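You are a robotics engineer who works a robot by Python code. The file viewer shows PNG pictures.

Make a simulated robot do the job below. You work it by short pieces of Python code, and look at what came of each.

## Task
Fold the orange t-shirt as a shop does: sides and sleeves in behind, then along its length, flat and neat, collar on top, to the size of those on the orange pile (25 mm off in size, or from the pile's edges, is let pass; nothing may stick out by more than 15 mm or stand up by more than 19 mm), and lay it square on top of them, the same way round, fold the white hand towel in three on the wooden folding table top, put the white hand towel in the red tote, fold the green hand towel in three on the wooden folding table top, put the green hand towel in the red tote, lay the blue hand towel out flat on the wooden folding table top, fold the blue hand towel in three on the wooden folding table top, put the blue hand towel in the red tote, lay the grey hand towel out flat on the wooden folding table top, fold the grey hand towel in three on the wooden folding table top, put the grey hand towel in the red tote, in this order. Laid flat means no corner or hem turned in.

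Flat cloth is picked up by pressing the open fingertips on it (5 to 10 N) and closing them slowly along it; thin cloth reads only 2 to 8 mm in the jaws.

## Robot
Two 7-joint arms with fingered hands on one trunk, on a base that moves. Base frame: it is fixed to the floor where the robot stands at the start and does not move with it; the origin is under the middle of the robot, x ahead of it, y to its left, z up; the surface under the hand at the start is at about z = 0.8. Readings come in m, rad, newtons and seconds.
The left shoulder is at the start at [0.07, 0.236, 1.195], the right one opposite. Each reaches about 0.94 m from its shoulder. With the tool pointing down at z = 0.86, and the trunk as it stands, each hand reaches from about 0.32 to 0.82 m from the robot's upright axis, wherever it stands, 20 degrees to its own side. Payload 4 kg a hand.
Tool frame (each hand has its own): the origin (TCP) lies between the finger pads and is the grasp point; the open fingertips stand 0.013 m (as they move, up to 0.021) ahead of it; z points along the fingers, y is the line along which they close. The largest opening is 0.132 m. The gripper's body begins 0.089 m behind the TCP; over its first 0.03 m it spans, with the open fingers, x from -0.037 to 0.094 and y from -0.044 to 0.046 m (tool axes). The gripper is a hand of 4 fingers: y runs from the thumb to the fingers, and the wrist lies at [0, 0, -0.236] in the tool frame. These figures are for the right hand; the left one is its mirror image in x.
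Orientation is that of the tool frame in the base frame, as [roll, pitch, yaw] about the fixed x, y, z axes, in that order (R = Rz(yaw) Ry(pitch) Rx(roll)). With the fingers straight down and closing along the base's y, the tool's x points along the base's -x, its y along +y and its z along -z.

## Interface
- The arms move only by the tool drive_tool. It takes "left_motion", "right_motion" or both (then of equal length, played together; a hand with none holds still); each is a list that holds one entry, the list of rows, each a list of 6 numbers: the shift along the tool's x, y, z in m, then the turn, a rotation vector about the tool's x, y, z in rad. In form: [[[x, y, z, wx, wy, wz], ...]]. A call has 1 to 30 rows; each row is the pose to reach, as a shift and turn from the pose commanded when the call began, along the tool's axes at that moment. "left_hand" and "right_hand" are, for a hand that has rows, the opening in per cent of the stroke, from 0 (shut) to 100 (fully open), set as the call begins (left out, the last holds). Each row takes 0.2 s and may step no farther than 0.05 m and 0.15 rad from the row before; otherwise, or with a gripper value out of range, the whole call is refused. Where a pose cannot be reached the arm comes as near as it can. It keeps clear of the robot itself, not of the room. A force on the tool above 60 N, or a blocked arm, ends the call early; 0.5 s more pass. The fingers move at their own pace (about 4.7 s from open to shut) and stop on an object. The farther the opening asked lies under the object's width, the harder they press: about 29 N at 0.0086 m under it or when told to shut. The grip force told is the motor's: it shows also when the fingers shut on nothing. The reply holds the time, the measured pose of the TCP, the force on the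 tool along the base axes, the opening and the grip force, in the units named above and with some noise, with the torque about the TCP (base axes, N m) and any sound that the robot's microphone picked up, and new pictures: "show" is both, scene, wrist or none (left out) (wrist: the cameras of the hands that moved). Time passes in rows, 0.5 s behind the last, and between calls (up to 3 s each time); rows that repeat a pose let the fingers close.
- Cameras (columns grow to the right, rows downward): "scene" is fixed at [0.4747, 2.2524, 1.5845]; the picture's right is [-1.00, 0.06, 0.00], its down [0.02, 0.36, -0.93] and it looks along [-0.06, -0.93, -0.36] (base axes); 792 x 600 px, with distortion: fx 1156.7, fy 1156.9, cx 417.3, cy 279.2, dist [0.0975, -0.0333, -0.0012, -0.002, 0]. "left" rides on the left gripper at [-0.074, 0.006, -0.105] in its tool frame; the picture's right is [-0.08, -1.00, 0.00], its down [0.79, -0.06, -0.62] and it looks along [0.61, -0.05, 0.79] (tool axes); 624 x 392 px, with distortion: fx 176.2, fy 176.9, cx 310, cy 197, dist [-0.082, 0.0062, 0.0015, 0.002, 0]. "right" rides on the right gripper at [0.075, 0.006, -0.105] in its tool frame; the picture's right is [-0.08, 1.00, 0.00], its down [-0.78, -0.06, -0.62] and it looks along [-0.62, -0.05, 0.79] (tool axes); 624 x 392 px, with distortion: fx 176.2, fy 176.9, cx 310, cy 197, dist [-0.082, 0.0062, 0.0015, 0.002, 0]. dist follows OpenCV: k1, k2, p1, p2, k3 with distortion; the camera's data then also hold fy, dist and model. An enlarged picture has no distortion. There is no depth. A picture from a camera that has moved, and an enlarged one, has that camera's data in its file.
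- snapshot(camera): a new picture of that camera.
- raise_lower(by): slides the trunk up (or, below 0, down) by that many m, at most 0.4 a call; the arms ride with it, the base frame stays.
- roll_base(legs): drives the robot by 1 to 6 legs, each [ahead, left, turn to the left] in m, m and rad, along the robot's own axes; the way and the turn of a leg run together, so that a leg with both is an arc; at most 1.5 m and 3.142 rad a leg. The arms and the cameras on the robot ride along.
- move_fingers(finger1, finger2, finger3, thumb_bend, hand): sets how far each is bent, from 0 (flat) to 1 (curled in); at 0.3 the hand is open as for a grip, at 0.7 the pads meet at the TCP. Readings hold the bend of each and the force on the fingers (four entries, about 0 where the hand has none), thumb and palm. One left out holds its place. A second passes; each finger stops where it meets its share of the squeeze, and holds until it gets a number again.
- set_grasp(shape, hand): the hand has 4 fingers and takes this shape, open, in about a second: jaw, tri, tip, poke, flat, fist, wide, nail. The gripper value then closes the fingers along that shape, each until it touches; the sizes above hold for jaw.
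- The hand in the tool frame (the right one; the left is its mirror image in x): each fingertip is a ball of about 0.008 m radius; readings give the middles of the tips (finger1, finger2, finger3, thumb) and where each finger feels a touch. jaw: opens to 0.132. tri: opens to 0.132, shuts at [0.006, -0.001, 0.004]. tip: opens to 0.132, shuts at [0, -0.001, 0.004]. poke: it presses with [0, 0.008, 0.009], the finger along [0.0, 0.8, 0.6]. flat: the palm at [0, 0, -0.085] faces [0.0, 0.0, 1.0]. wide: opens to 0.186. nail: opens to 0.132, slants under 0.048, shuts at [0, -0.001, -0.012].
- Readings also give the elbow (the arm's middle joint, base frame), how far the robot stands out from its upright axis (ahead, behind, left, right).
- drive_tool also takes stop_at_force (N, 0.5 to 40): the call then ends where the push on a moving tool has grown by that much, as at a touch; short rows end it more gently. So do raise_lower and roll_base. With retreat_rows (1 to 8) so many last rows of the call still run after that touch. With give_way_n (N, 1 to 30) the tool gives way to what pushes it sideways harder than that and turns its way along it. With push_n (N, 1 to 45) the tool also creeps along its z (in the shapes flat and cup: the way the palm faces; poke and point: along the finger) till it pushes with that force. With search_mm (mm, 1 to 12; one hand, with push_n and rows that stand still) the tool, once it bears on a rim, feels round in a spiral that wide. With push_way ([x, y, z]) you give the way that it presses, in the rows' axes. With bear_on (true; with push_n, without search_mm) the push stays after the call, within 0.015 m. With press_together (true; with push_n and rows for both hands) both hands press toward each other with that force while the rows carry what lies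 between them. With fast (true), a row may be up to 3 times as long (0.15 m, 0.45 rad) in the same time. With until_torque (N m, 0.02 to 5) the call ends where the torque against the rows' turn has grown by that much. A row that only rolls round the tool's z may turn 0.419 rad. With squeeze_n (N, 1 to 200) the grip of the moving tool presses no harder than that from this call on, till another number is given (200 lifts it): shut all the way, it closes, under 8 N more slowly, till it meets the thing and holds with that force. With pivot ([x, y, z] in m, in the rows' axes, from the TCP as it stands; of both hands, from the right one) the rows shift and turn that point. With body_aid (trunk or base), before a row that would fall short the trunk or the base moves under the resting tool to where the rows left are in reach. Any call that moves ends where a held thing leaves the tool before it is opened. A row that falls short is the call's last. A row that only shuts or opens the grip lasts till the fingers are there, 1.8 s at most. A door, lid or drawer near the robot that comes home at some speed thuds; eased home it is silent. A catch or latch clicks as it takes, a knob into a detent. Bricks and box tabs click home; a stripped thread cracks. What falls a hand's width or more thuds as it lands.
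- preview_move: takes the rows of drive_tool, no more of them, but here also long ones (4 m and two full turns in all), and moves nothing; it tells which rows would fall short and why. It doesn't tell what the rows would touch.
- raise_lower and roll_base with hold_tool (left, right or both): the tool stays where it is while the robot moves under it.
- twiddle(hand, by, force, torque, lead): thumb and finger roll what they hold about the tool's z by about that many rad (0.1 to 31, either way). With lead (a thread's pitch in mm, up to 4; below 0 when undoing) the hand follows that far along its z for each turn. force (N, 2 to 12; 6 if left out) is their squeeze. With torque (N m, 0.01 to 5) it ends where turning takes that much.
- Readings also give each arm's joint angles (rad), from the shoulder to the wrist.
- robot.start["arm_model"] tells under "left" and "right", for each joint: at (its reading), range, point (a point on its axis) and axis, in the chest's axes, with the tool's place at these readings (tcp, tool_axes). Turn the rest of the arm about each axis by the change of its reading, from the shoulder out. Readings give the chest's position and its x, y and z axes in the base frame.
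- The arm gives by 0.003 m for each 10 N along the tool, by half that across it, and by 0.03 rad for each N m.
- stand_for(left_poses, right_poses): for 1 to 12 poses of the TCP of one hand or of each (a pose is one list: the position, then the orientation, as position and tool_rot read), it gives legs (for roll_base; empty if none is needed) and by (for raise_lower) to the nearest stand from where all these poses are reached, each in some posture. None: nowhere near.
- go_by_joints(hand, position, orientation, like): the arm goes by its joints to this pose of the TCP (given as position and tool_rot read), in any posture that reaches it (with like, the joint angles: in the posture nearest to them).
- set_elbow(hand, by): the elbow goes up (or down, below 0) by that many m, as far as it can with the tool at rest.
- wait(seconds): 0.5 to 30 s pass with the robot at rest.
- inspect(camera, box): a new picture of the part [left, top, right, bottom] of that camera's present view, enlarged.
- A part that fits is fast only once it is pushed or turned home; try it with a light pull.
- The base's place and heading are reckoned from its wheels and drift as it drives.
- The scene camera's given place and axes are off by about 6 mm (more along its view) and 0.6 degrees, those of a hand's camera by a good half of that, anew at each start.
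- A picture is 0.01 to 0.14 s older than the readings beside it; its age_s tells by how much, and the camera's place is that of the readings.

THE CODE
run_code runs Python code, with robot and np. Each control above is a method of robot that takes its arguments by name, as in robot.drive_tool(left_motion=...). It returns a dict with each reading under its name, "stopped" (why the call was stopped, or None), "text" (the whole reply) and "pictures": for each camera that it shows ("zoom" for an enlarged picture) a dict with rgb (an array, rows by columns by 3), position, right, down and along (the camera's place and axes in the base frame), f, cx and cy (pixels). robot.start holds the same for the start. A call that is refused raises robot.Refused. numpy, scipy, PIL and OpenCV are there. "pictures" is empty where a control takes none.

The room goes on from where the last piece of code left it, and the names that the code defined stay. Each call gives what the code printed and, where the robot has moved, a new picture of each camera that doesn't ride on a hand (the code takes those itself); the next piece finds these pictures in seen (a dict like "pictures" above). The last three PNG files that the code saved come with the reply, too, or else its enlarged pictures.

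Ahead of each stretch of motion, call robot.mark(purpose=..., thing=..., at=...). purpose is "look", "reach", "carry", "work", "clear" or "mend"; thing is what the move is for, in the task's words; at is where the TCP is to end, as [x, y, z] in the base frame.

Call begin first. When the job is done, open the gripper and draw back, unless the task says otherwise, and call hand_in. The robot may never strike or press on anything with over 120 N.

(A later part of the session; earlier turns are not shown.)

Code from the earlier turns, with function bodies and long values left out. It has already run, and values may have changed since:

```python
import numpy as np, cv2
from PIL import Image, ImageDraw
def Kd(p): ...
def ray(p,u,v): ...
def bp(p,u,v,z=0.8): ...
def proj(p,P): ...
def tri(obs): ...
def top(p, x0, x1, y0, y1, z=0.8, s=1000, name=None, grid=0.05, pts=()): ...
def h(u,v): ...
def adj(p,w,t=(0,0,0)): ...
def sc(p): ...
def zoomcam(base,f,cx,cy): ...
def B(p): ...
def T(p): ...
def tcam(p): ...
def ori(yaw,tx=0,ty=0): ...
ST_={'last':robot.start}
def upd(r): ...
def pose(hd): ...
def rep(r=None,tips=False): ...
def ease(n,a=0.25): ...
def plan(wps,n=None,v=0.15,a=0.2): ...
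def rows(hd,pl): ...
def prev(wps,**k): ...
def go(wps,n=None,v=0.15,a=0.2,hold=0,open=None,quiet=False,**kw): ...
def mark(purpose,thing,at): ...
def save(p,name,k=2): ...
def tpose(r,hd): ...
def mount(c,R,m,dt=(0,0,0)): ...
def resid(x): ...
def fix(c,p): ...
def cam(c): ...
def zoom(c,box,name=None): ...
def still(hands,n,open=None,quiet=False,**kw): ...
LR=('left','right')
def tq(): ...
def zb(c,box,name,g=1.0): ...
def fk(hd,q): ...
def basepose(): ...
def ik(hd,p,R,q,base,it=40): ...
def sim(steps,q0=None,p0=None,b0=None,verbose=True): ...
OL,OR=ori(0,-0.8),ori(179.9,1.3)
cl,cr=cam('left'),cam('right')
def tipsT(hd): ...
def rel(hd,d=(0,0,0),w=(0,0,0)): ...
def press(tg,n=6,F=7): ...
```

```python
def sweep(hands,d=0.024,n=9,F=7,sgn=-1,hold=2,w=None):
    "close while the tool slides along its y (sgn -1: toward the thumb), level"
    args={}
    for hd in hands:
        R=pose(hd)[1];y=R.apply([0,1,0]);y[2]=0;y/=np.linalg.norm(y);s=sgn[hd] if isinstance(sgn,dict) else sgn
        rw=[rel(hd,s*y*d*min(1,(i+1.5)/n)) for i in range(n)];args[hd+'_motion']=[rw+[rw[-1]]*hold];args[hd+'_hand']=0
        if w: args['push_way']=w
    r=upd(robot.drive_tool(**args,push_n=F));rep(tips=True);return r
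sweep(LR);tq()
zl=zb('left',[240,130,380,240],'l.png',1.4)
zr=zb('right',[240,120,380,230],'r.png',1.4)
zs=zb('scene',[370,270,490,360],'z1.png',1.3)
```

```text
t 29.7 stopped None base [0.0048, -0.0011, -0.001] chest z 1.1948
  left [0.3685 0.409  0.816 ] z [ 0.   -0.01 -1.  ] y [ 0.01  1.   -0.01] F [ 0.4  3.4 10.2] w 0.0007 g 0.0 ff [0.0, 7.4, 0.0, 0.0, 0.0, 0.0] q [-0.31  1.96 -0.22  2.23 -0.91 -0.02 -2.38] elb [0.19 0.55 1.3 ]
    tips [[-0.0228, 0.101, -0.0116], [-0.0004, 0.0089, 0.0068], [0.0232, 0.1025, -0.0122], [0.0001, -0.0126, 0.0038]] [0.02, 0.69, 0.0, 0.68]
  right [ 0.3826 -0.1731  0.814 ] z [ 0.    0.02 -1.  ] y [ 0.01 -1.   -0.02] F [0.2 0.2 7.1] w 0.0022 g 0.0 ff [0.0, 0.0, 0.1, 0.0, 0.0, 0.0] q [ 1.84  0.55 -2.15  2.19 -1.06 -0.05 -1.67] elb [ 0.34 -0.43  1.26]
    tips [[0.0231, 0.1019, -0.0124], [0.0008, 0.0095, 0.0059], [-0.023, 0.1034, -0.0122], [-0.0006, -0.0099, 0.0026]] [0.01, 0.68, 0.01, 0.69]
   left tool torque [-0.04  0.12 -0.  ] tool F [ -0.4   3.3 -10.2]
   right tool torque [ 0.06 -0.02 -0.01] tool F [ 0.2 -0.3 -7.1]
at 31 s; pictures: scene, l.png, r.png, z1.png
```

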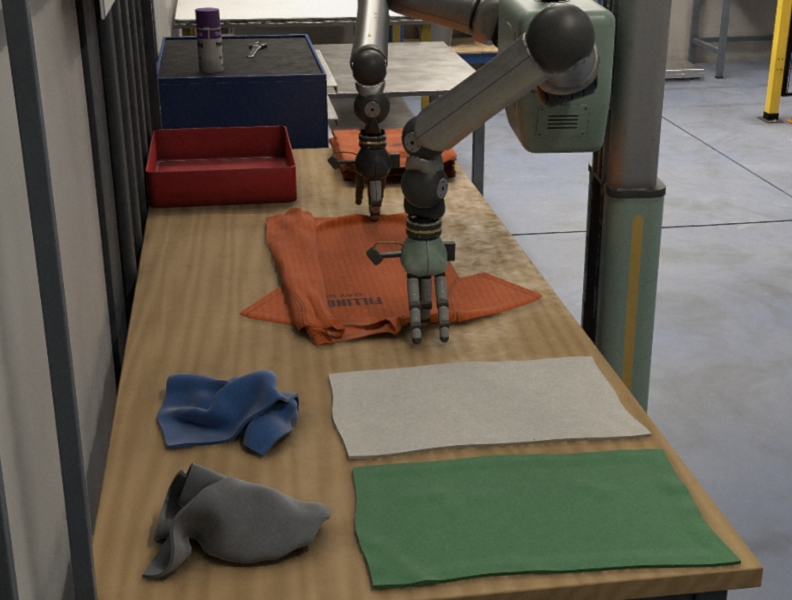

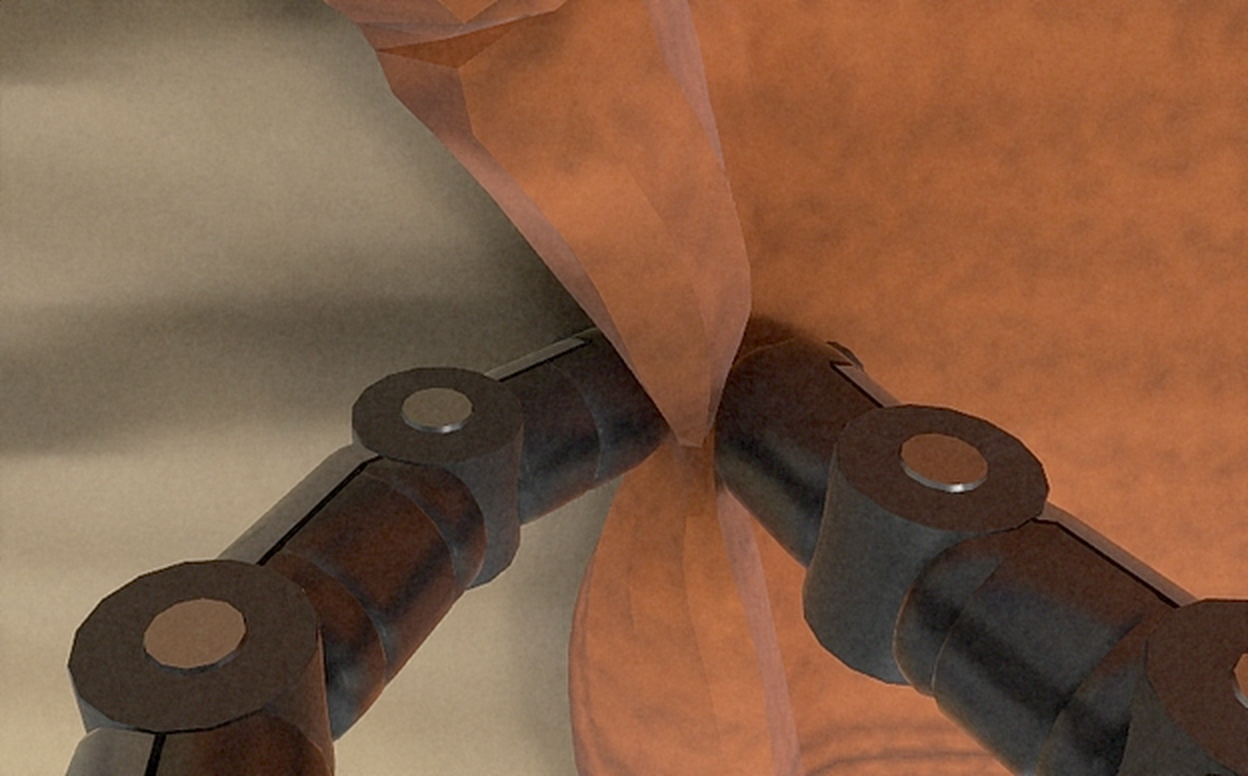

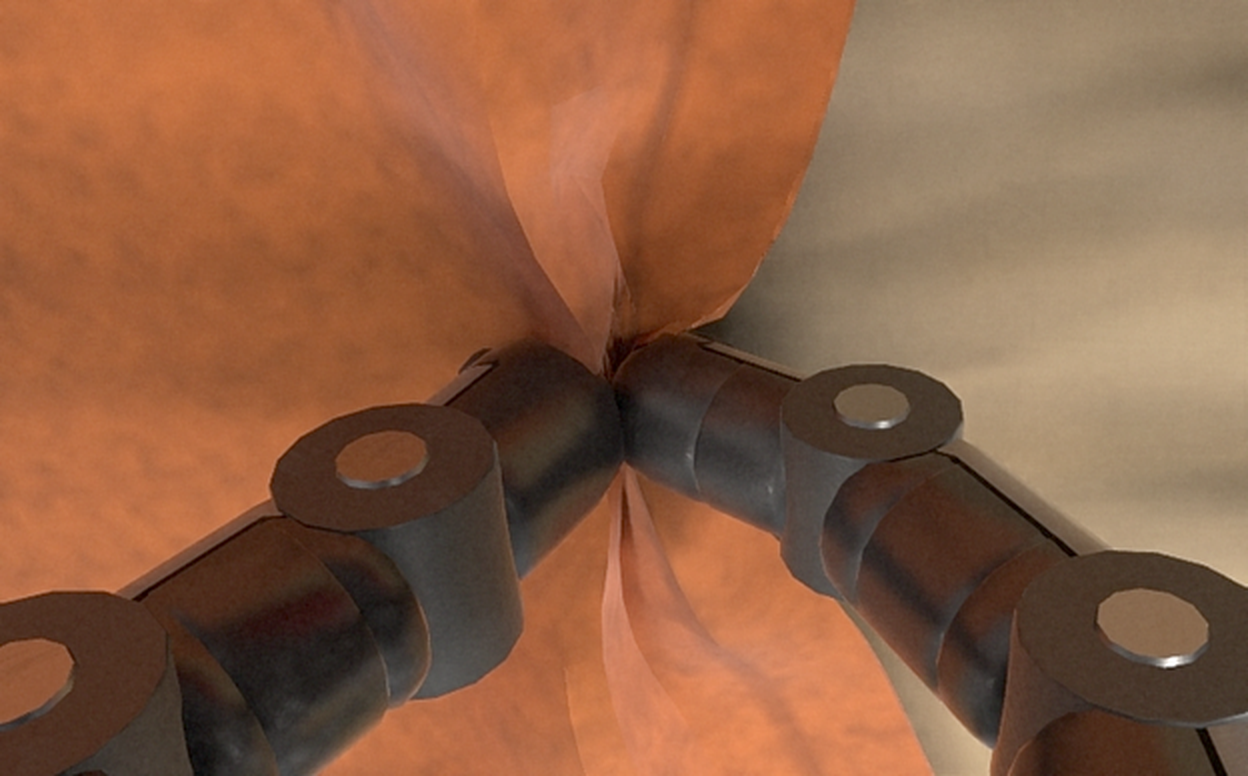

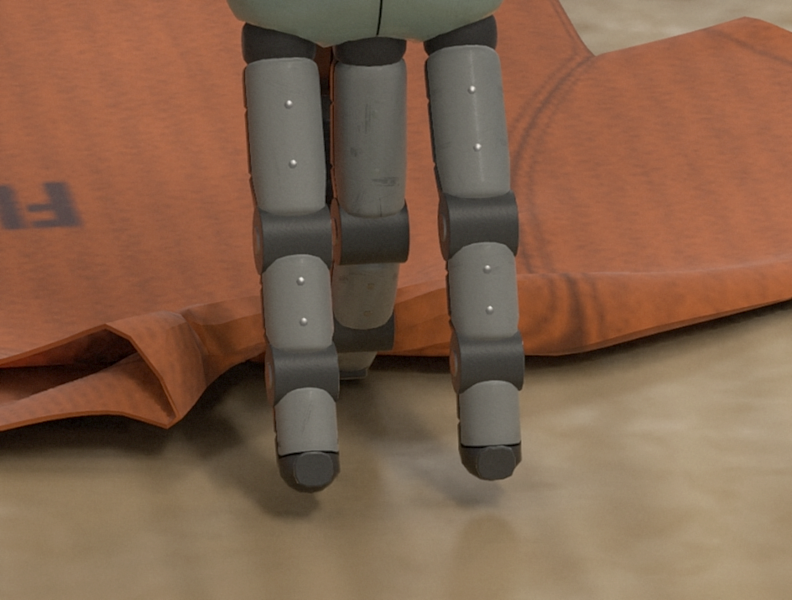

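```python
mark('work','orange t-shirt',(0.60,0.42,1.22))
go({'left':[((0.370,0.409,0.83),None),((0.385,0.411,0.875),None)],'right':[((0.384,-0.173,0.83),None),((0.399,-0.175,0.875),None)]},v=0.07,a=0.3);rep(tips=True)
zl=zb('left',[200,80,420,280],'l.png',1.4)
zr=zb('right',[220,70,420,270],'r.png',1.4)
zs=zb('scene',[330,160,500,360],'z1.png',1.3)
```

```text
t 32.7 stopped None base [0.0048, -0.0012, -0.001] chest z 1.1946
  left [0.384  0.4102 0.8719] z [-0.   -0.01 -1.  ] y [ 0.01  1.   -0.01] F [ 0.4 -0.3  0.1] w 0.0009 g 28.9 ff [0.1, 0.0, 0.0, 0.0, 0.0, 0.1] q [-0.17  2.05 -0.22  2.25 -0.96  0.13 -2.35] elb [0.17 0.53 1.34]
  right [ 0.3989 -0.1759  0.872 ] z [-0.    0.02 -1.  ] y [ 0.   -1.   -0.02] F [ 0.3  0.7 -0.4] w 0.0 g 28.9 ff [0.0, 0.1, 0.0, 0.0, 0.0, 0.1] q [ 1.96  0.58 -2.08  2.2  -1.13  0.1  -1.67] elb [ 0.32 -0.43  1.3 ]
t 32.7 stopped None base [0.0048, -0.0012, -0.001] chest z 1.1946
  left [0.384  0.4102 0.8719] z [-0.   -0.01 -1.  ] y [ 0.01  1.   -0.01] F [ 0.4 -0.3  0.1] w 0.0009 g 28.9 ff [0.1, 0.0, 0.0, 0.0, 0.0, 0.1] q [-0.17  2.05 -0.22  2.25 -0.96  0.13 -2.35] elb [0.17 0.53 1.34]
    tips [[-0.0227, 0.086, -0.0003], [-0.0007, 0.0044, 0.0049], [0.0232, 0.078, 0.0039], [0.0001, -0.0109, 0.0014]] [0.16, 0.71, 0.27, 0.68]
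  right [ 0.3989 -0.1759  0.872 ] z [-0.    0.02 -1.  ] y [ 0.   -1.   -0.02] F [ 0.3  0.7 -0.4] w 0.0 g 28.9 ff [0.0, 0.1, 0.0, 0.0, 0.0, 0.1] q [ 1.96  0.58 -2.08  2.2  -1.13  0.1  -1.67] elb [ 0.32 -0.43  1.3 ]
    tips [[0.0225, 0.0797, 0.0026], [0.0001, 0.0051, 0.0061], [-0.0233, 0.0786, 0.0039], [-0.0006, -0.0099, 0.0026]] [0.24, 0.71, 0.26, 0.69]
at 33 s; pictures: scene, l.png, r.png, z1.png
```

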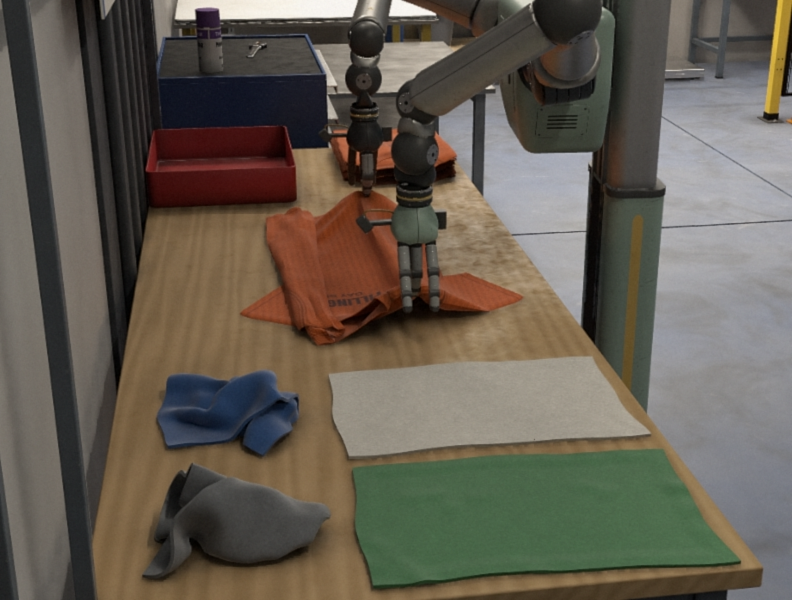

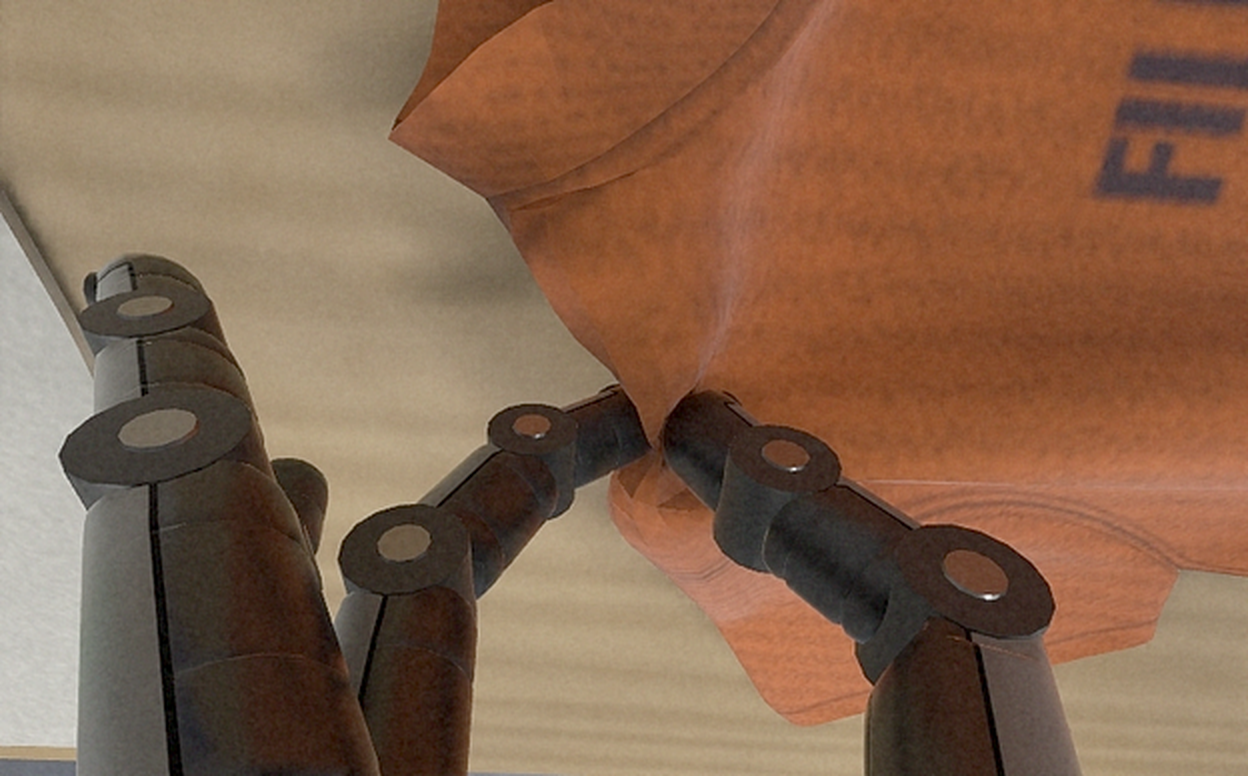

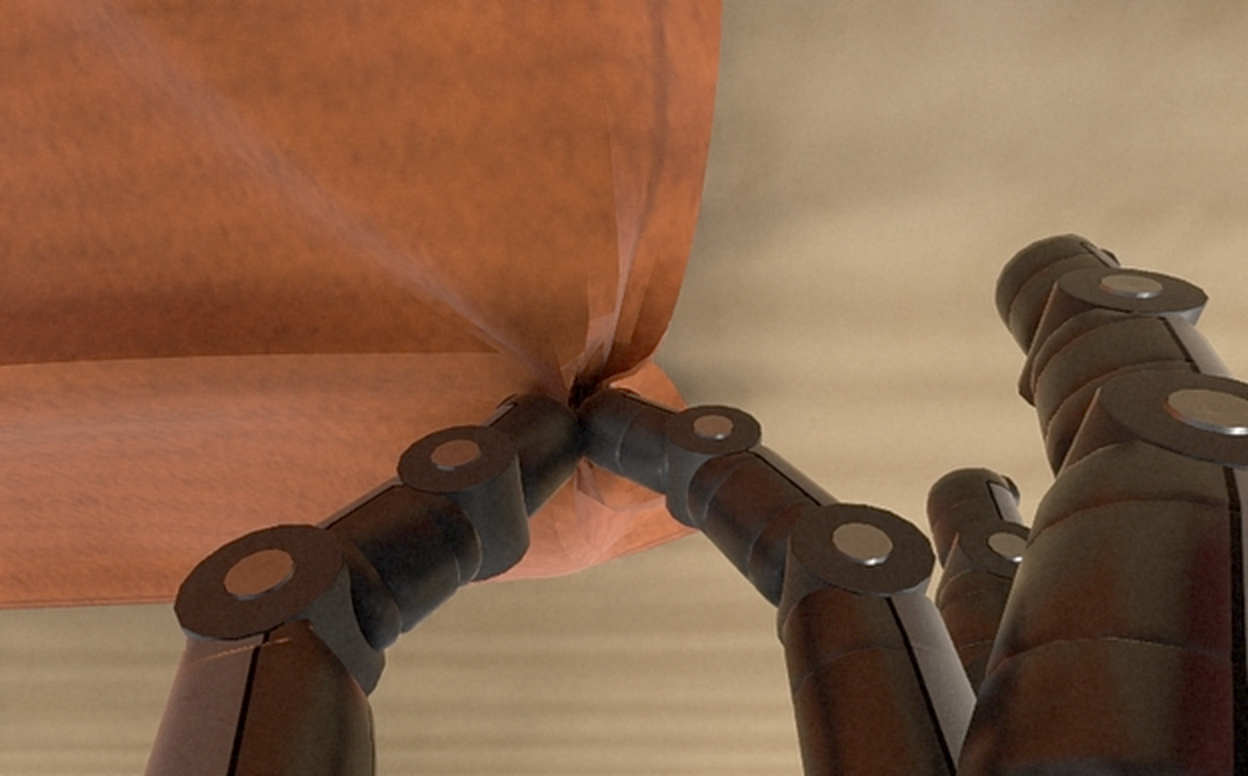

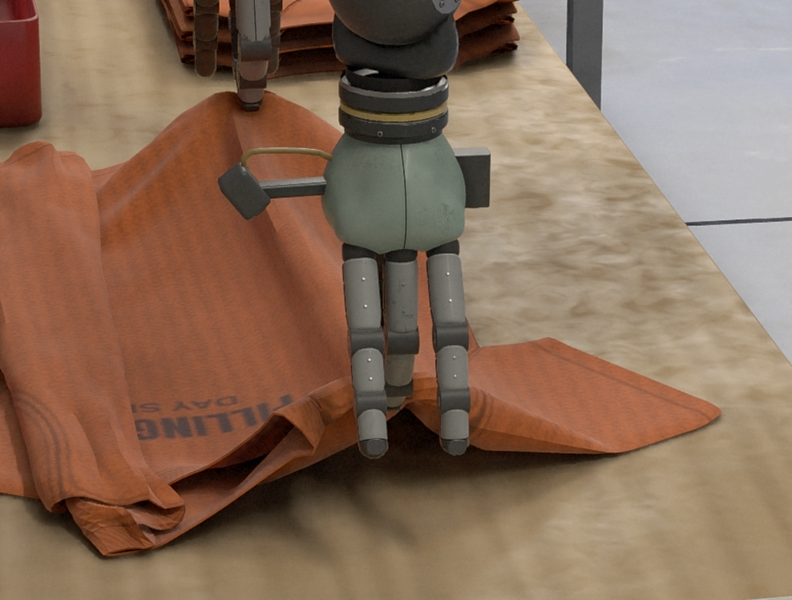

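```python
def pr(X,z,lean=0,yl=0.413,yr=-0.18): return {'left':((X,yl,z),ori(0,0,lean)),'right':((X+0.014,yr,z),ori(179.9,0,lean))}
for zt in (1.30,1.40):
    bh=[0.005,0,-5.3,zt];print(zt)
    sim([(None,pr(0.5,1.15,-10)),(bh,pr(0.5,1.15+zt-1.195,-10)),(None,pr(0.78,1.35,-45)),(None,pr(0.5,1.05,-15)),(None,pr(0.25,0.82,0)),(None,pr(0.54,0.815,0,0.44,-0.2)),(None,pr(0.25,1.07,0))]);
```

```text
1.3
base [ 0.   -0.   -5.31  1.19] gap 0.53 | l err 0.000 q [-0.0, 2.4, 0.1, 1.9, -1.1, 0.7, -2.5] elb [0.15, 0.45, 1.46] | r err 0.000 q [2.5, 0.4, -2.0, 1.8, -1.3, 0.6, -2.0] elb [0.25, -0.38, 1.45]
base [ 0.   0.  -5.3  1.3] gap 0.53 | l err 0.000 q [-0.0, 2.4, 0.1, 1.9, -1.2, 0.7, -2.5] elb [0.15, 0.46, 1.56] | r err 0.000 q [2.6, 0.4, -2.1, 1.8, -1.2, 0.7, -1.9] elb [0.23, -0.37, 1.57]
base [ 0.   0.  -5.3  1.3] gap 0.54 | l err 0.000 q [-0.5, 2.4, 0.4, 1.3, -0.7, 0.4, -2.4] elb [0.27, 0.43, 1.53] | r err 0.000 q [2.3, 0.1, -2.3, 1.1, -0.9, 0.3, -2.2] elb [0.31, -0.29, 1.53]
base [ 0.   0.  -5.3  1.3] gap 0.56 | l err 0.000 q [-0.2, 2.0, 0.1, 2.1, -1.1, 0.1, -2.4] elb [0.18, 0.54, 1.43] | r err 0.000 q [2.2, 0.5, -2.2, 2.0, -1.0, 0.1, -1.7] elb [0.31, -0.41, 1.47]
base [ 0.   0.  -5.3  1.3] gap 0.59 | l err 0.000 q [-0.0, 1.8, -0.9, 2.3, -0.6, -0.4, -2.6] elb [0.15, 0.57, 1.35] | r err 0.000 q [1.6, 0.4, -2.4, 2.3, -0.9, -0.5, -1.5] elb [0.36, -0.4, 1.29]
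base [ 0.   0.  -5.3  1.3] gap 0.60 | l err 0.000 q [0.7, 1.0, -0.8, 1.3, -1.4, -0.4, -3.0] elb [0.27, 0.5, 1.17] | r err 0.000 q [1.6, 0.3, -2.2, 1.4, -0.9, 0.1, -2.1] elb [0.38, -0.36, 1.29]
base [ 0.   0.  -5.3  1.3] gap 0.59 | l err 0.094 q [1.2, 2.0, -0.9, 2.5, -1.4, 0.4, -2.5] elb [0.03, 0.56, 1.36] | r err 0.045 q [2.0, 0.7, -1.6, 2.5, -1.4, 0.4, -1.4] elb [0.3, -0.46, 1.41]
1.4
base [ 0.   -0.   -5.31  1.19] gap 0.53 | l err 0.000 q [-0.0, 2.4, 0.1, 1.9, -1.1, 0.7, -2.5] elb [0.15, 0.45, 1.46] | r err 0.000 q [2.5, 0.4, -2.0, 1.8, -1.3, 0.6, -2.0] elb [0.25, -0.38, 1.45]
base [ 0.   0.  -5.3  1.4] gap 0.53 | l err 0.000 q [-0.0, 2.4, 0.1, 1.9, -1.2, 0.7, -2.5] elb [0.15, 0.46, 1.66] | r err 0.000 q [2.6, 0.4, -2.1, 1.8, -1.2, 0.7, -1.9] elb [0.23, -0.37, 1.67]
base [ 0.   0.  -5.3  1.4] gap 0.54 | l err 0.000 q [-0.6, 2.3, 0.4, 1.4, -0.6, 0.2, -2.4] elb [0.28, 0.45, 1.59] | r err 0.000 q [2.2, 0.2, -2.2, 1.3, -0.8, 0.1, -2.1] elb [0.33, -0.32, 1.6]
base [ 0.   0.  -5.3  1.4] gap 0.58 | l err 0.000 q [-0.5, 2.0, 0.1, 2.1, -0.8, -0.1, -2.4] elb [0.21, 0.54, 1.5] | r err 0.000 q [2.0, 0.4, -2.3, 2.0, -0.9, -0.1, -1.8] elb [0.34, -0.4, 1.51]
base [ 0.   0.  -5.3  1.4] gap 0.59 | l err 0.000 q [-0.7, 1.4, -0.2, 2.0, -0.7, -0.5, -2.9] elb [0.1, 0.57, 1.33] | r err 0.000 q [1.3, 0.4, -2.4, 2.1, -0.8, -0.6, -1.8] elb [0.35, -0.4, 1.3]
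base [ 0.   0.  -5.3  1.4] gap 0.60 | l err 0.000 q [0.9, 1.0, -1.4, 1.1, -1.0, -0.1, -3.0] elb [0.3, 0.48, 1.27] | r err 0.000 q [1.4, 0.2, -2.2, 1.1, -0.9, 0.1, -2.3] elb [0.38, -0.33, 1.31]
base [ 0.   0.  -5.3  1.4] gap 0.59 | l err 0.015 q [1.4, 2.0, -1.6, 2.5, -1.4, -0.0, -2.5] elb [0.02, 0.57, 1.42] | r err 0.030 q [1.6, 0.6, -1.8, 2.5, -1.4, -0.0, -1.4] elb [0.33, -0.45, 1.41]
at 33 s; pictures: none, as the robot has not moved
```

```python
def path(L,yl=0.414,yr=-0.179,dx=0.014): 
    return {'left':[((X,yl,z),ori(0,0,le)) for X,z,le in L],'right':[((X+dx,yr,z),ori(179.9,0,le)) for X,z,le in L]}
mark('work','orange t-shirt',(0.62,0.414,1.35))
go(path([(0.45,0.98,-3),(0.56,1.13,-15),(0.61,1.22,-30)]),v=0.14)
upd(robot.raise_lower(by=0.13));rep()
cl,cr=cam('left'),cam('right')
save(cl,'l.png');save(cr,'r.png')
zs=zb('scene',[130,0,500,360],'z1.png',1.3)
```

```text
t 38.1 stopped None base [0.0048, -0.0012, -0.001] chest z 1.1958
  left [0.6098 0.4153 1.2201] z [ 0.5  -0.   -0.86] y [ 0.  1. -0.] F [ 0.4  0.2 -0.6] w 0.0009 g 28.6 ff [0.0, 0.1, 0.1, 0.0, 0.1, 0.0] q [-0.07  2.36  0.25  1.7  -1.02  0.52 -2.44] elb [0.16 0.46 1.44]
  right [ 0.6225 -0.1798  1.2201] z [ 0.5  -0.   -0.87] y [-0. -1.  0.] F [ 0.3 -0.3  0. ] w 0.0 g 3.0 ff [0.0, 0.0, 0.0, 0.0, 0.0, 0.0] q [ 2.5   0.4  -2.04  1.58 -1.22  0.39 -2.05] elb [ 0.25 -0.37  1.45]
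t 40.4 stopped None base [0.0048, -0.0012, -0.001] chest z 1.3247
  left [0.6094 0.4157 1.3494] z [ 0.5  -0.   -0.87] y [ 0.  1. -0.] F [ 0.3  0.5 -0.6] w 0.0009 g 28.7 ff [0.0, 0.1, 0.0, 0.1, 0.0, 0.0] q [-0.07  2.35  0.26  1.7  -1.02  0.52 -2.44] elb [0.16 0.46 1.57]
  right [ 0.6224 -0.1791  1.3494] z [ 0.5  -0.   -0.87] y [-0. -1.  0.] F [ 0.5 -0.3 -0.2] w 0.0007 g 2.8 ff [0.0, 0.0, 0.0, 0.1, 0.0, 0.0] q [ 2.5   0.4  -2.03  1.58 -1.23  0.39 -2.05] elb [ 0.25 -0.37  1.58]
at 43 s; pictures: scene, l.png, r.png, z1.png
```

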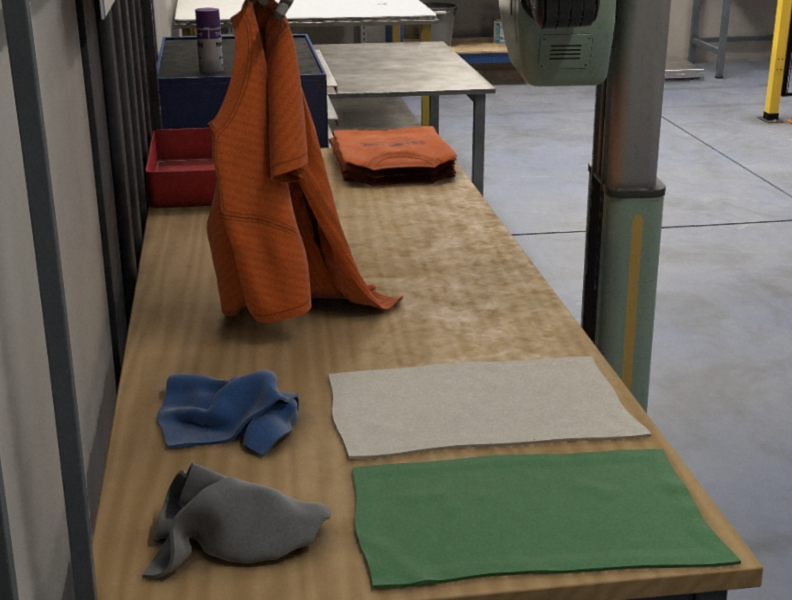

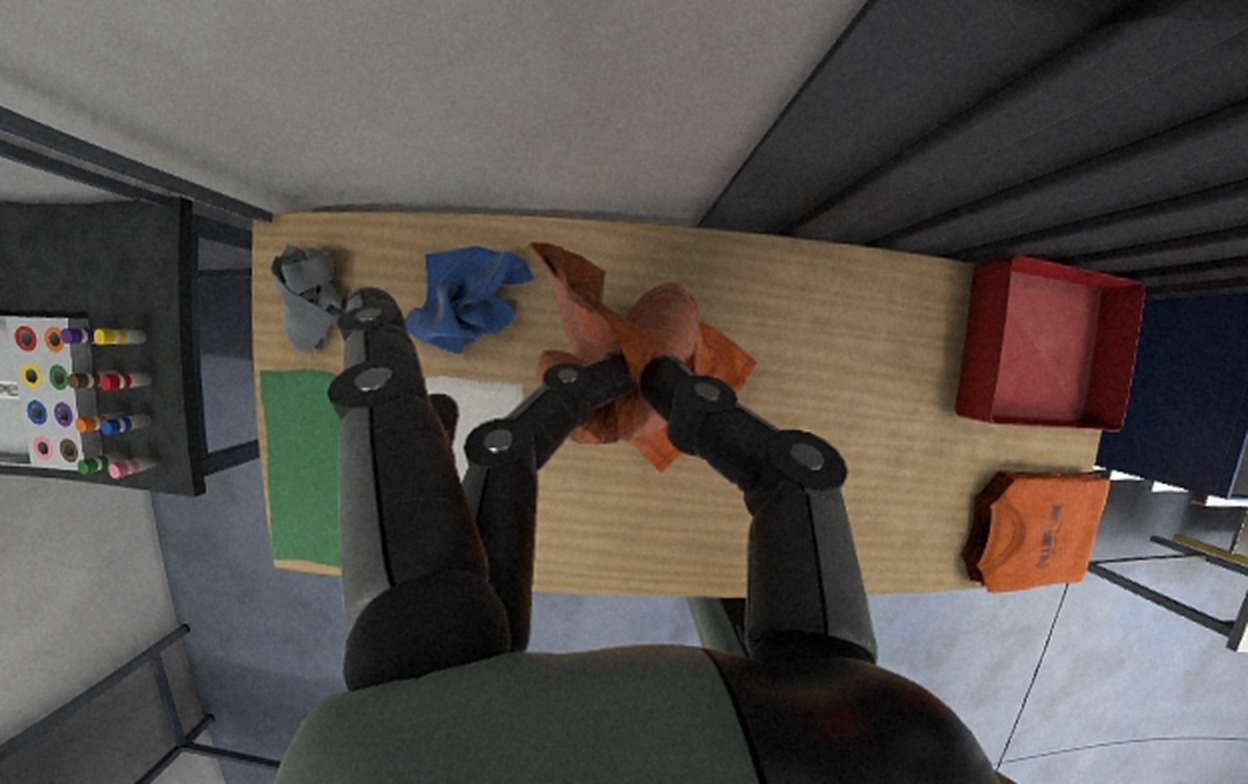

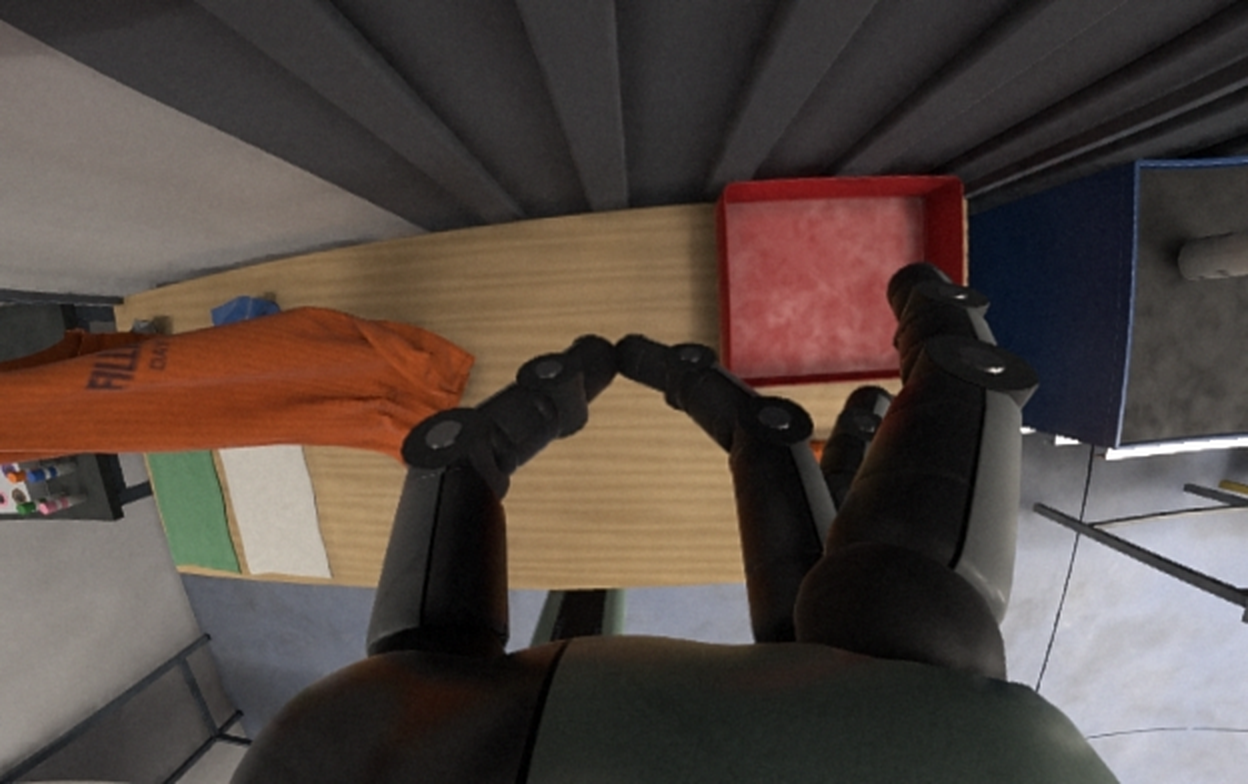

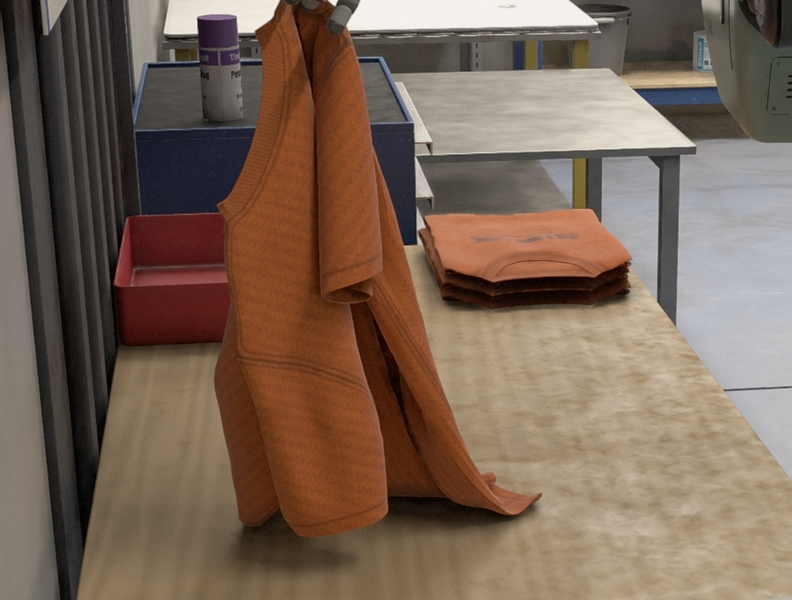

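```python
zs=zb('scene',[290,230,420,330],'z1.png',1.4)
zl=zb('left',[255,110,400,250],'l.png',1.4)
zr=zb('right',[130,140,260,250],'r.png',1.4)
```

```text
at 43 s; pictures: z1.png, l.png, r.png
```

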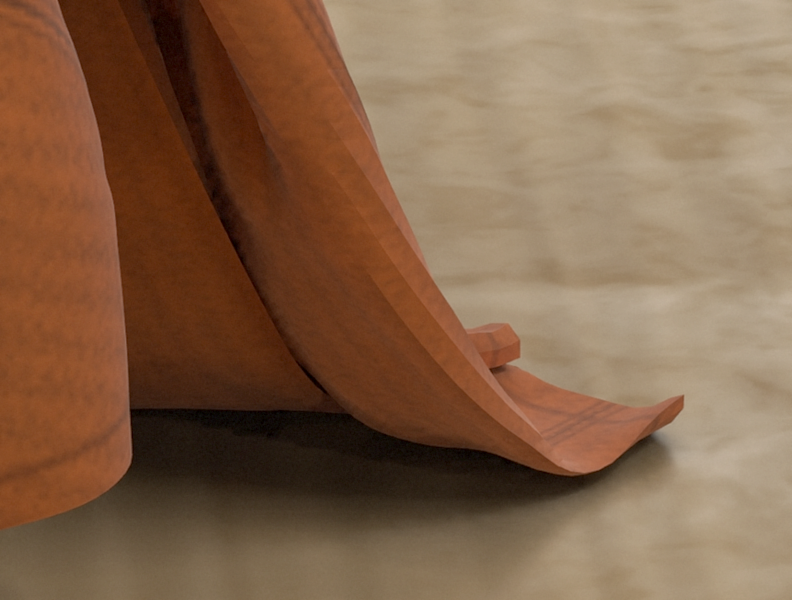

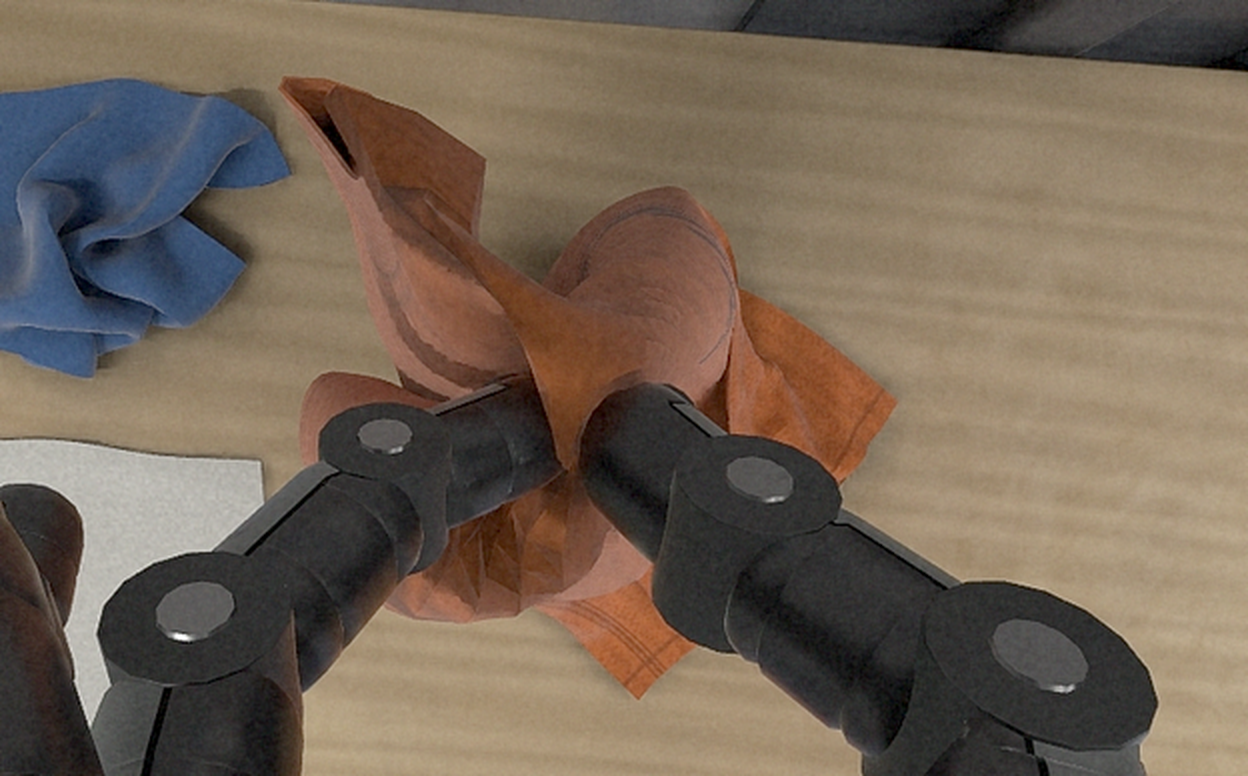

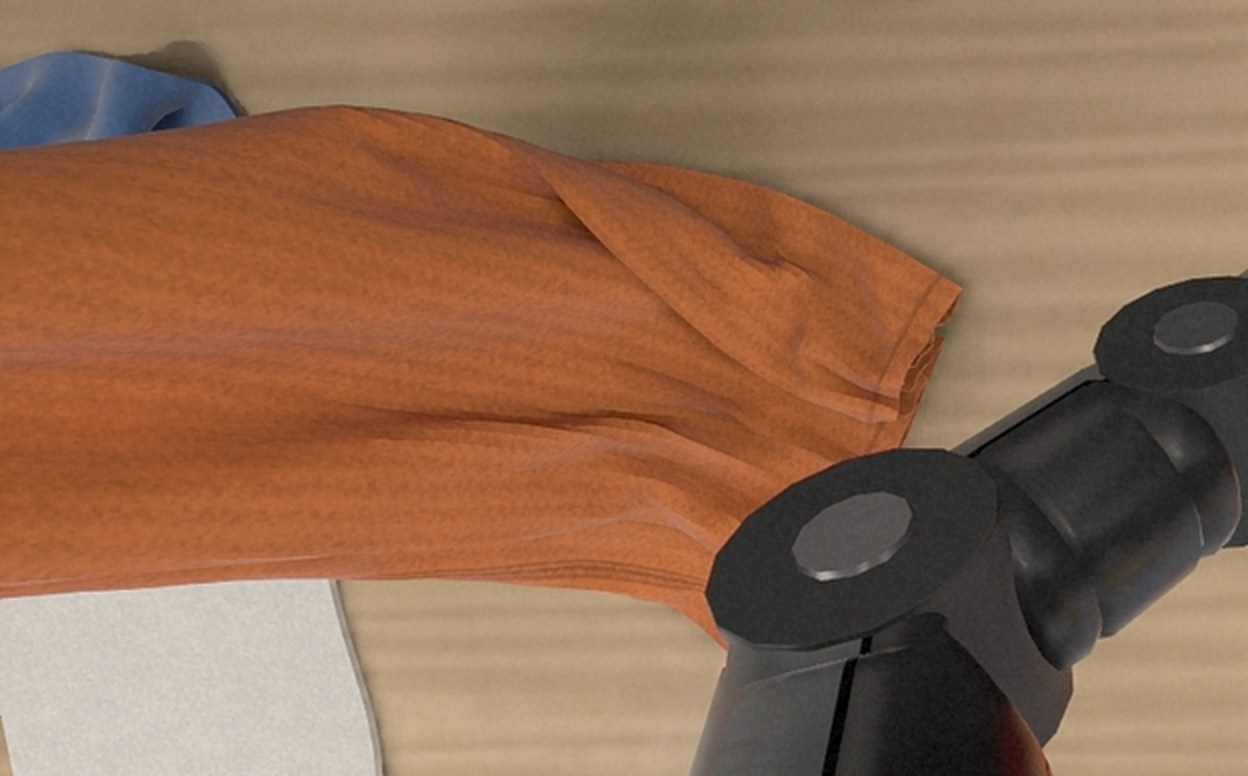

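```python
print('corner',tri([(zl,640,698),(zs,684,400)]))
print('seam/edge pts',[bp(zl,*a,0.808).round(3) for a in((640,698),(660,668),(696,648),(540,612),(570,603),(897,402))])
print('scene',[bp(zs,*a,0.805).round(3) for a in((580,474),(545,440),(620,405),(520,360))])
for b1 in ([-0.05,0.13,0,1.325],[-0.12,0.13,0,1.325],[-0.12,0.13,10,1.325]):
  for yaw in (90,135):
    print(b1,yaw)
    sim([(b1,{'right':((0.45,0.0,1.2),ori(170,0,-10))}),(None,{'right':((0.39,0.31,0.815),ori(yaw))})]);
```

```text
corner (array([0.27372734, 0.10002779, 0.94454189]), [np.float64(0.21640654655340816), np.float64(0.21640654655340785)])
seam/edge pts [array([-0.228, -0.322,  0.808]), array([-0.168, -0.347,  0.808]), array([-0.128, -0.405,  0.808]), array([-0.062, -0.115,  0.808]), array([-0.044, -0.165,  0.808]), array([ 0.331, -0.658,  0.808])]
scene [array([0.423, 0.33 , 0.805]), array([0.429, 0.302, 0.805]), array([0.403, 0.277, 0.805]), array([0.428, 0.236, 0.805])]
[-0.05, 0.13, 0, 1.325] 90
base [-0.05  0.13  0.    1.32] gap 0.41 | l err 0.000 q [-0.6, 2.5, 0.8, 1.5, -1.1, 0.4, -2.3] elb [0.19, 0.54, 1.57] | r err 0.000 q [2.4, 0.5, -2.1, 2.0, -1.2, 0.5, -1.5] elb [0.24, -0.24, 1.55]
base [-0.05  0.13  0.    1.32] gap 0.32 | l err 0.000 q [-0.6, 2.5, 0.9, 1.5, -1.2, 0.4, -2.3] elb [0.2, 0.54, 1.56] | r err 0.000 q [1.1, -0.4, -1.6, 0.8, -1.4, -0.4, -0.4] elb [0.3, 0.05, 1.19]
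[-0.05, 0.13, 0, 1.325] 135
base [-0.05  0.13  0.    1.32] gap 0.41 | l err 0.000 q [-0.6, 2.5, 0.8, 1.5, -1.1, 0.4, -2.3] elb [0.19, 0.54, 1.57] | r err 0.000 q [2.4, 0.5, -2.1, 2.0, -1.2, 0.5, -1.5] elb [0.24, -0.24, 1.55]
base [-0.05  0.13  0.    1.32] gap 0.32 | l err 0.000 q [-0.6, 2.5, 0.9, 1.5, -1.2, 0.4, -2.3] elb [0.2, 0.54, 1.56] | r err 0.000 q [1.1, -0.4, -1.6, 0.8, -1.4, -0.4, -1.2] elb [0.3, 0.05, 1.19]
[-0.12, 0.13, 0, 1.325] 90
base [-0.12  0.13  0.    1.32] gap 0.43 | l err 0.014 q [-1.0, 2.5, 1.4, 1.1, -1.4, 0.1, -2.6] elb [0.2, 0.53, 1.5] | r err 0.000 q [2.3, 0.4, -2.1, 1.7, -1.2, 0.5, -1.7] elb [0.2, -0.21, 1.54]
base [-0.12  0.13  0.    1.32] gap 0.32 | l err 0.014 q [-1.0, 2.5, 1.4, 1.1, -1.4, 0.1, -2.6] elb [0.2, 0.53, 1.5] | r err 0.031 q [0.8, -0.4, -0.7, 0.6, -1.2, -1.3, -1.2] elb [0.19, 0.04, 1.13]
[-0.12, 0.13, 0, 1.325] 135
base [-0.12  0.13  0.    1.32] gap 0.43 | l err 0.014 q [-1.0, 2.5, 1.4, 1.1, -1.4, 0.1, -2.6] elb [0.2, 0.53, 1.5] | r err 0.000 q [2.3, 0.4, -2.1, 1.7, -1.2, 0.5, -1.7] elb [0.2, -0.21, 1.54]
base [-0.12  0.13  0.    1.32] gap 0.32 | l err 0.014 q [-1.0, 2.5, 1.4, 1.1, -1.4, 0.1, -2.6] elb [0.2, 0.53, 1.5] | r err 0.030 q [0.8, -0.4, -0.7, 0.6, -1.2, -1.3, -2.0] elb [0.19, 0.04, 1.13]
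[-0.12, 0.13, 10, 1.325] 90
base [-0.12  0.13 10.    1.32] gap 0.45 | l err 0.084 q [-1.1, 2.5, 1.8, 1.3, -1.4, -0.1, -2.6] elb [0.15, 0.59, 1.46] | r err 0.000 q [2.4, 0.6, -2.2, 1.9, -1.3, 0.5, -1.6] elb [0.22, -0.23, 1.54]
base [-0.12  0.13 10.    1.32] gap 0.31 | l err 0.084 q [-1.1, 2.5, 1.8, 1.3, -1.4, -0.1, -2.6] elb [0.15, 0.59, 1.46] | r err 0.000 q [1.4, -0.3, -2.2, 0.9, -1.1, 0.2, -0.1] elb [0.28, 0.08, 1.26]
[-0.12, 0.13, 10, 1.325] 135
base [-0.12  0.13 10.    1.32] gap 0.45 | l err 0.084 q [-1.1, 2.5, 1.8, 1.3, -1.4, -0.1, -2.6] elb [0.15, 0.59, 1.46] | r err 0.000 q [2.4, 0.6, -2.2, 1.9, -1.3, 0.5, -1.6] elb [0.22, -0.23, 1.54]
base [-0.12  0.13 10.    1.32] gap 0.32 | l err 0.084 q [-1.1, 2.5, 1.8, 1.3, -1.4, -0.1, -2.6] elb [0.15, 0.59, 1.46] | r err 0.000 q [1.5, -0.3, -2.2, 0.9, -1.0, 0.3, -0.9] elb [0.28, 0.08, 1.27]
at 43 s; pictures: none, as the robot has not moved
```

```python
def scaled(p,k):
    q=dict(p);q['f']=p['f']*k;q['fy']=p.get('fy',p['f'])*k;q['cx']=(p['cx']+0.5)*k-0.5;q['cy']=(p['cy']+0.5)*k-0.5
    im=Image.fromarray(p['rgb']);q['rgb']=np.array(im.resize((int(im.width*k),int(im.height*k)),Image.LANCZOS));return q
def zb(c,box,name,g=1.3):
    p=zoom(c,box) if box is not None else cam(c)
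    p=scaled(p,2 if p['rgb'].shape[1]<700 else 1.5)
    Image.fromarray((255*(p['rgb']/255.)**(1/g)).astype(np.uint8)).save(name);return p
zl=scaled(zl,2);zr=scaled(zr,2)
print('corner',tri([(zl,640,698),(zs,684,400)]))
print('seam/edge pts',[bp(zl,*a,0.808).round(3) for a in((640,698),(660,668),(696,648),(540,612),(570,603),(897,402))])
print('far corner',tri([(zl,897,402),(zr,962,290)]))
```

```text
corner (array([0.38271422, 0.29309549, 0.81314284]), [np.float64(0.003732131797425234), np.float64(0.0037321317974252717)])
seam/edge pts [array([0.377, 0.292, 0.808]), array([0.401, 0.279, 0.808]), array([0.417, 0.253, 0.808]), array([0.439, 0.371, 0.808]), array([0.447, 0.349, 0.808]), array([0.608, 0.123, 0.808])]
far corner (array([0.61466157, 0.12409821, 0.80946996]), [np.float64(0.006866374790264146), np.float64(0.0068663747902643815)])
at 43 s; pictures: none, as the robot has not moved
```

```python
def hp(X,z,lean,dz=0.085,yl=0.414,yr=-0.19,dxr=0): return {'left':((X,yl,z),ori(0,0,lean)),'right':((X+dxr,yr,z+dz),ori(150,0,lean))}
L1=((0.609,0.415,1.26),ori(0,0,-30))
sim([([0.005,0,-5.3,1.235],{'left':L1,'right':((0.62,-0.18,1.26),ori(179.9,0,-30))}),
 ([-0.03,0.15,-5.3,1.235],{'right':((0.585,-0.03,1.26),ori(179.9,0,-30))}),
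 (None,{'right':((0.40,0.28,0.815),ori(42))}),
 (None,{'right':((0.45,0.1,1.05),ori(90))}),
 (None,hp(0.5,1.22,-20,0.05)),
 ([-0.03,0.15,-5.3,1.35],hp(0.5,1.335,-20,0.05)),
 ([-0.30,0.12,0,1.35],hp(0.2,1.335,-20)),
 (None,hp(0.45,1.0,-25)),
 ([-0.05,0.12,0,1.35],hp(0.45,1.0,-25)),
 (None,hp(0.63,0.825,-10)),(None,hp(0.63,0.825,-10,0,dxr=-0.085)),
 ]);
```

```text
base [ 0.    0.   -5.3   1.24] gap 0.55 | l err 0.000 q [-0.1, 2.3, 0.3, 1.7, -1.1, 0.5, -2.5] elb [0.17, 0.47, 1.48] | r err 0.000 q [2.5, 0.4, -2.1, 1.6, -1.2, 0.4, -2.0] elb [0.24, -0.37, 1.5]
base [-0.03  0.15 -5.3   1.24] gap 0.41 | l err 0.000 q [-0.3, 2.5, 0.6, 1.7, -1.1, 0.5, -2.1] elb [0.2, 0.56, 1.5] | r err 0.000 q [2.5, 0.4, -2.1, 1.6, -1.2, 0.4, -2.0] elb [0.21, -0.21, 1.5]
base [-0.03  0.15 -5.3   1.24] gap 0.27 | l err 0.000 q [-0.4, 2.5, 0.7, 1.7, -1.2, 0.4, -2.2] elb [0.21, 0.57, 1.49] | r err 0.000 q [1.6, -0.3, -2.0, 1.3, -1.2, 0.1, 0.8] elb [0.34, 0.02, 1.23]
base [-0.03  0.15 -5.3   1.24] gap 0.29 | l err 0.000 q [-0.4, 2.4, 0.8, 1.7, -1.2, 0.4, -2.2] elb [0.21, 0.57, 1.48] | r err 0.000 q [2.2, 0.2, -2.0, 1.7, -1.2, 0.5, -0.1] elb [0.3, -0.15, 1.42]
base [-0.03  0.15 -5.3   1.24] gap 0.35 | l err 0.000 q [-0.3, 2.3, 0.7, 2.0, -1.3, 0.5, -2.1] elb [0.17, 0.6, 1.48] | r err 0.000 q [2.8, 0.6, -2.4, 1.7, -1.3, 0.7, -1.8] elb [0.12, -0.29, 1.5]
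base [-0.03  0.15 -5.3   1.35] gap 0.55 | l err 0.000 q [-0.2, 2.4, 0.7, 2.0, -1.2, 0.5, -2.1] elb [0.16, 0.59, 1.6] | r err 0.000 q [2.8, 0.7, -2.3, 1.7, -1.3, 0.6, -1.8] elb [0.13, -0.3, 1.61]
base [-0.3   0.12  0.    1.35] gap 0.55 | l err 0.000 q [-0.2, 2.4, 0.7, 2.0, -1.2, 0.6, -2.1] elb [-0.15, 0.58, 1.61] | r err 0.000 q [2.9, 0.7, -2.3, 1.8, -1.4, 0.7, -1.8] elb [-0.15, -0.32, 1.62]
base [-0.3   0.12  0.    1.35] gap 0.57 | l err 0.050 q [-1.1, 2.5, 0.6, 1.5, -0.5, 0.1, -2.2] elb [0.05, 0.53, 1.45] | r err 0.000 q [2.0, 0.6, -2.3, 1.3, -0.8, 0.2, -1.8] elb [0.06, -0.28, 1.45]
base [-0.05  0.12  0.    1.35] gap 0.61 | l err 0.029 q [-0.9, 2.3, 0.5, 2.2, -0.7, -0.4, -2.0] elb [0.22, 0.61, 1.47] | r err 0.000 q [2.2, 1.1, -2.3, 2.3, -1.1, -0.2, -1.6] elb [0.17, -0.42, 1.44]
base [-0.05  0.12  0.    1.35] gap 0.60 | l err 0.143 q [-1.1, 2.5, 0.4, 1.7, -0.4, 0.1, -2.1] elb [0.3, 0.54, 1.45] | r err 0.000 q [1.6, 0.5, -2.2, 1.1, -0.9, 0.2, -1.9] elb [0.33, -0.27, 1.35]
base [-0.05  0.12  0.    1.35] gap 0.61 | l err 0.144 q [-1.1, 2.5, 0.4, 1.7, -0.4, 0.1, -2.1] elb [0.3, 0.54, 1.45] | r err 0.000 q [1.5, 0.7, -2.2, 1.4, -0.8, -0.1, -1.9] elb [0.3, -0.31, 1.31]
at 43 s; pictures: none, as the robot has not moved
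```

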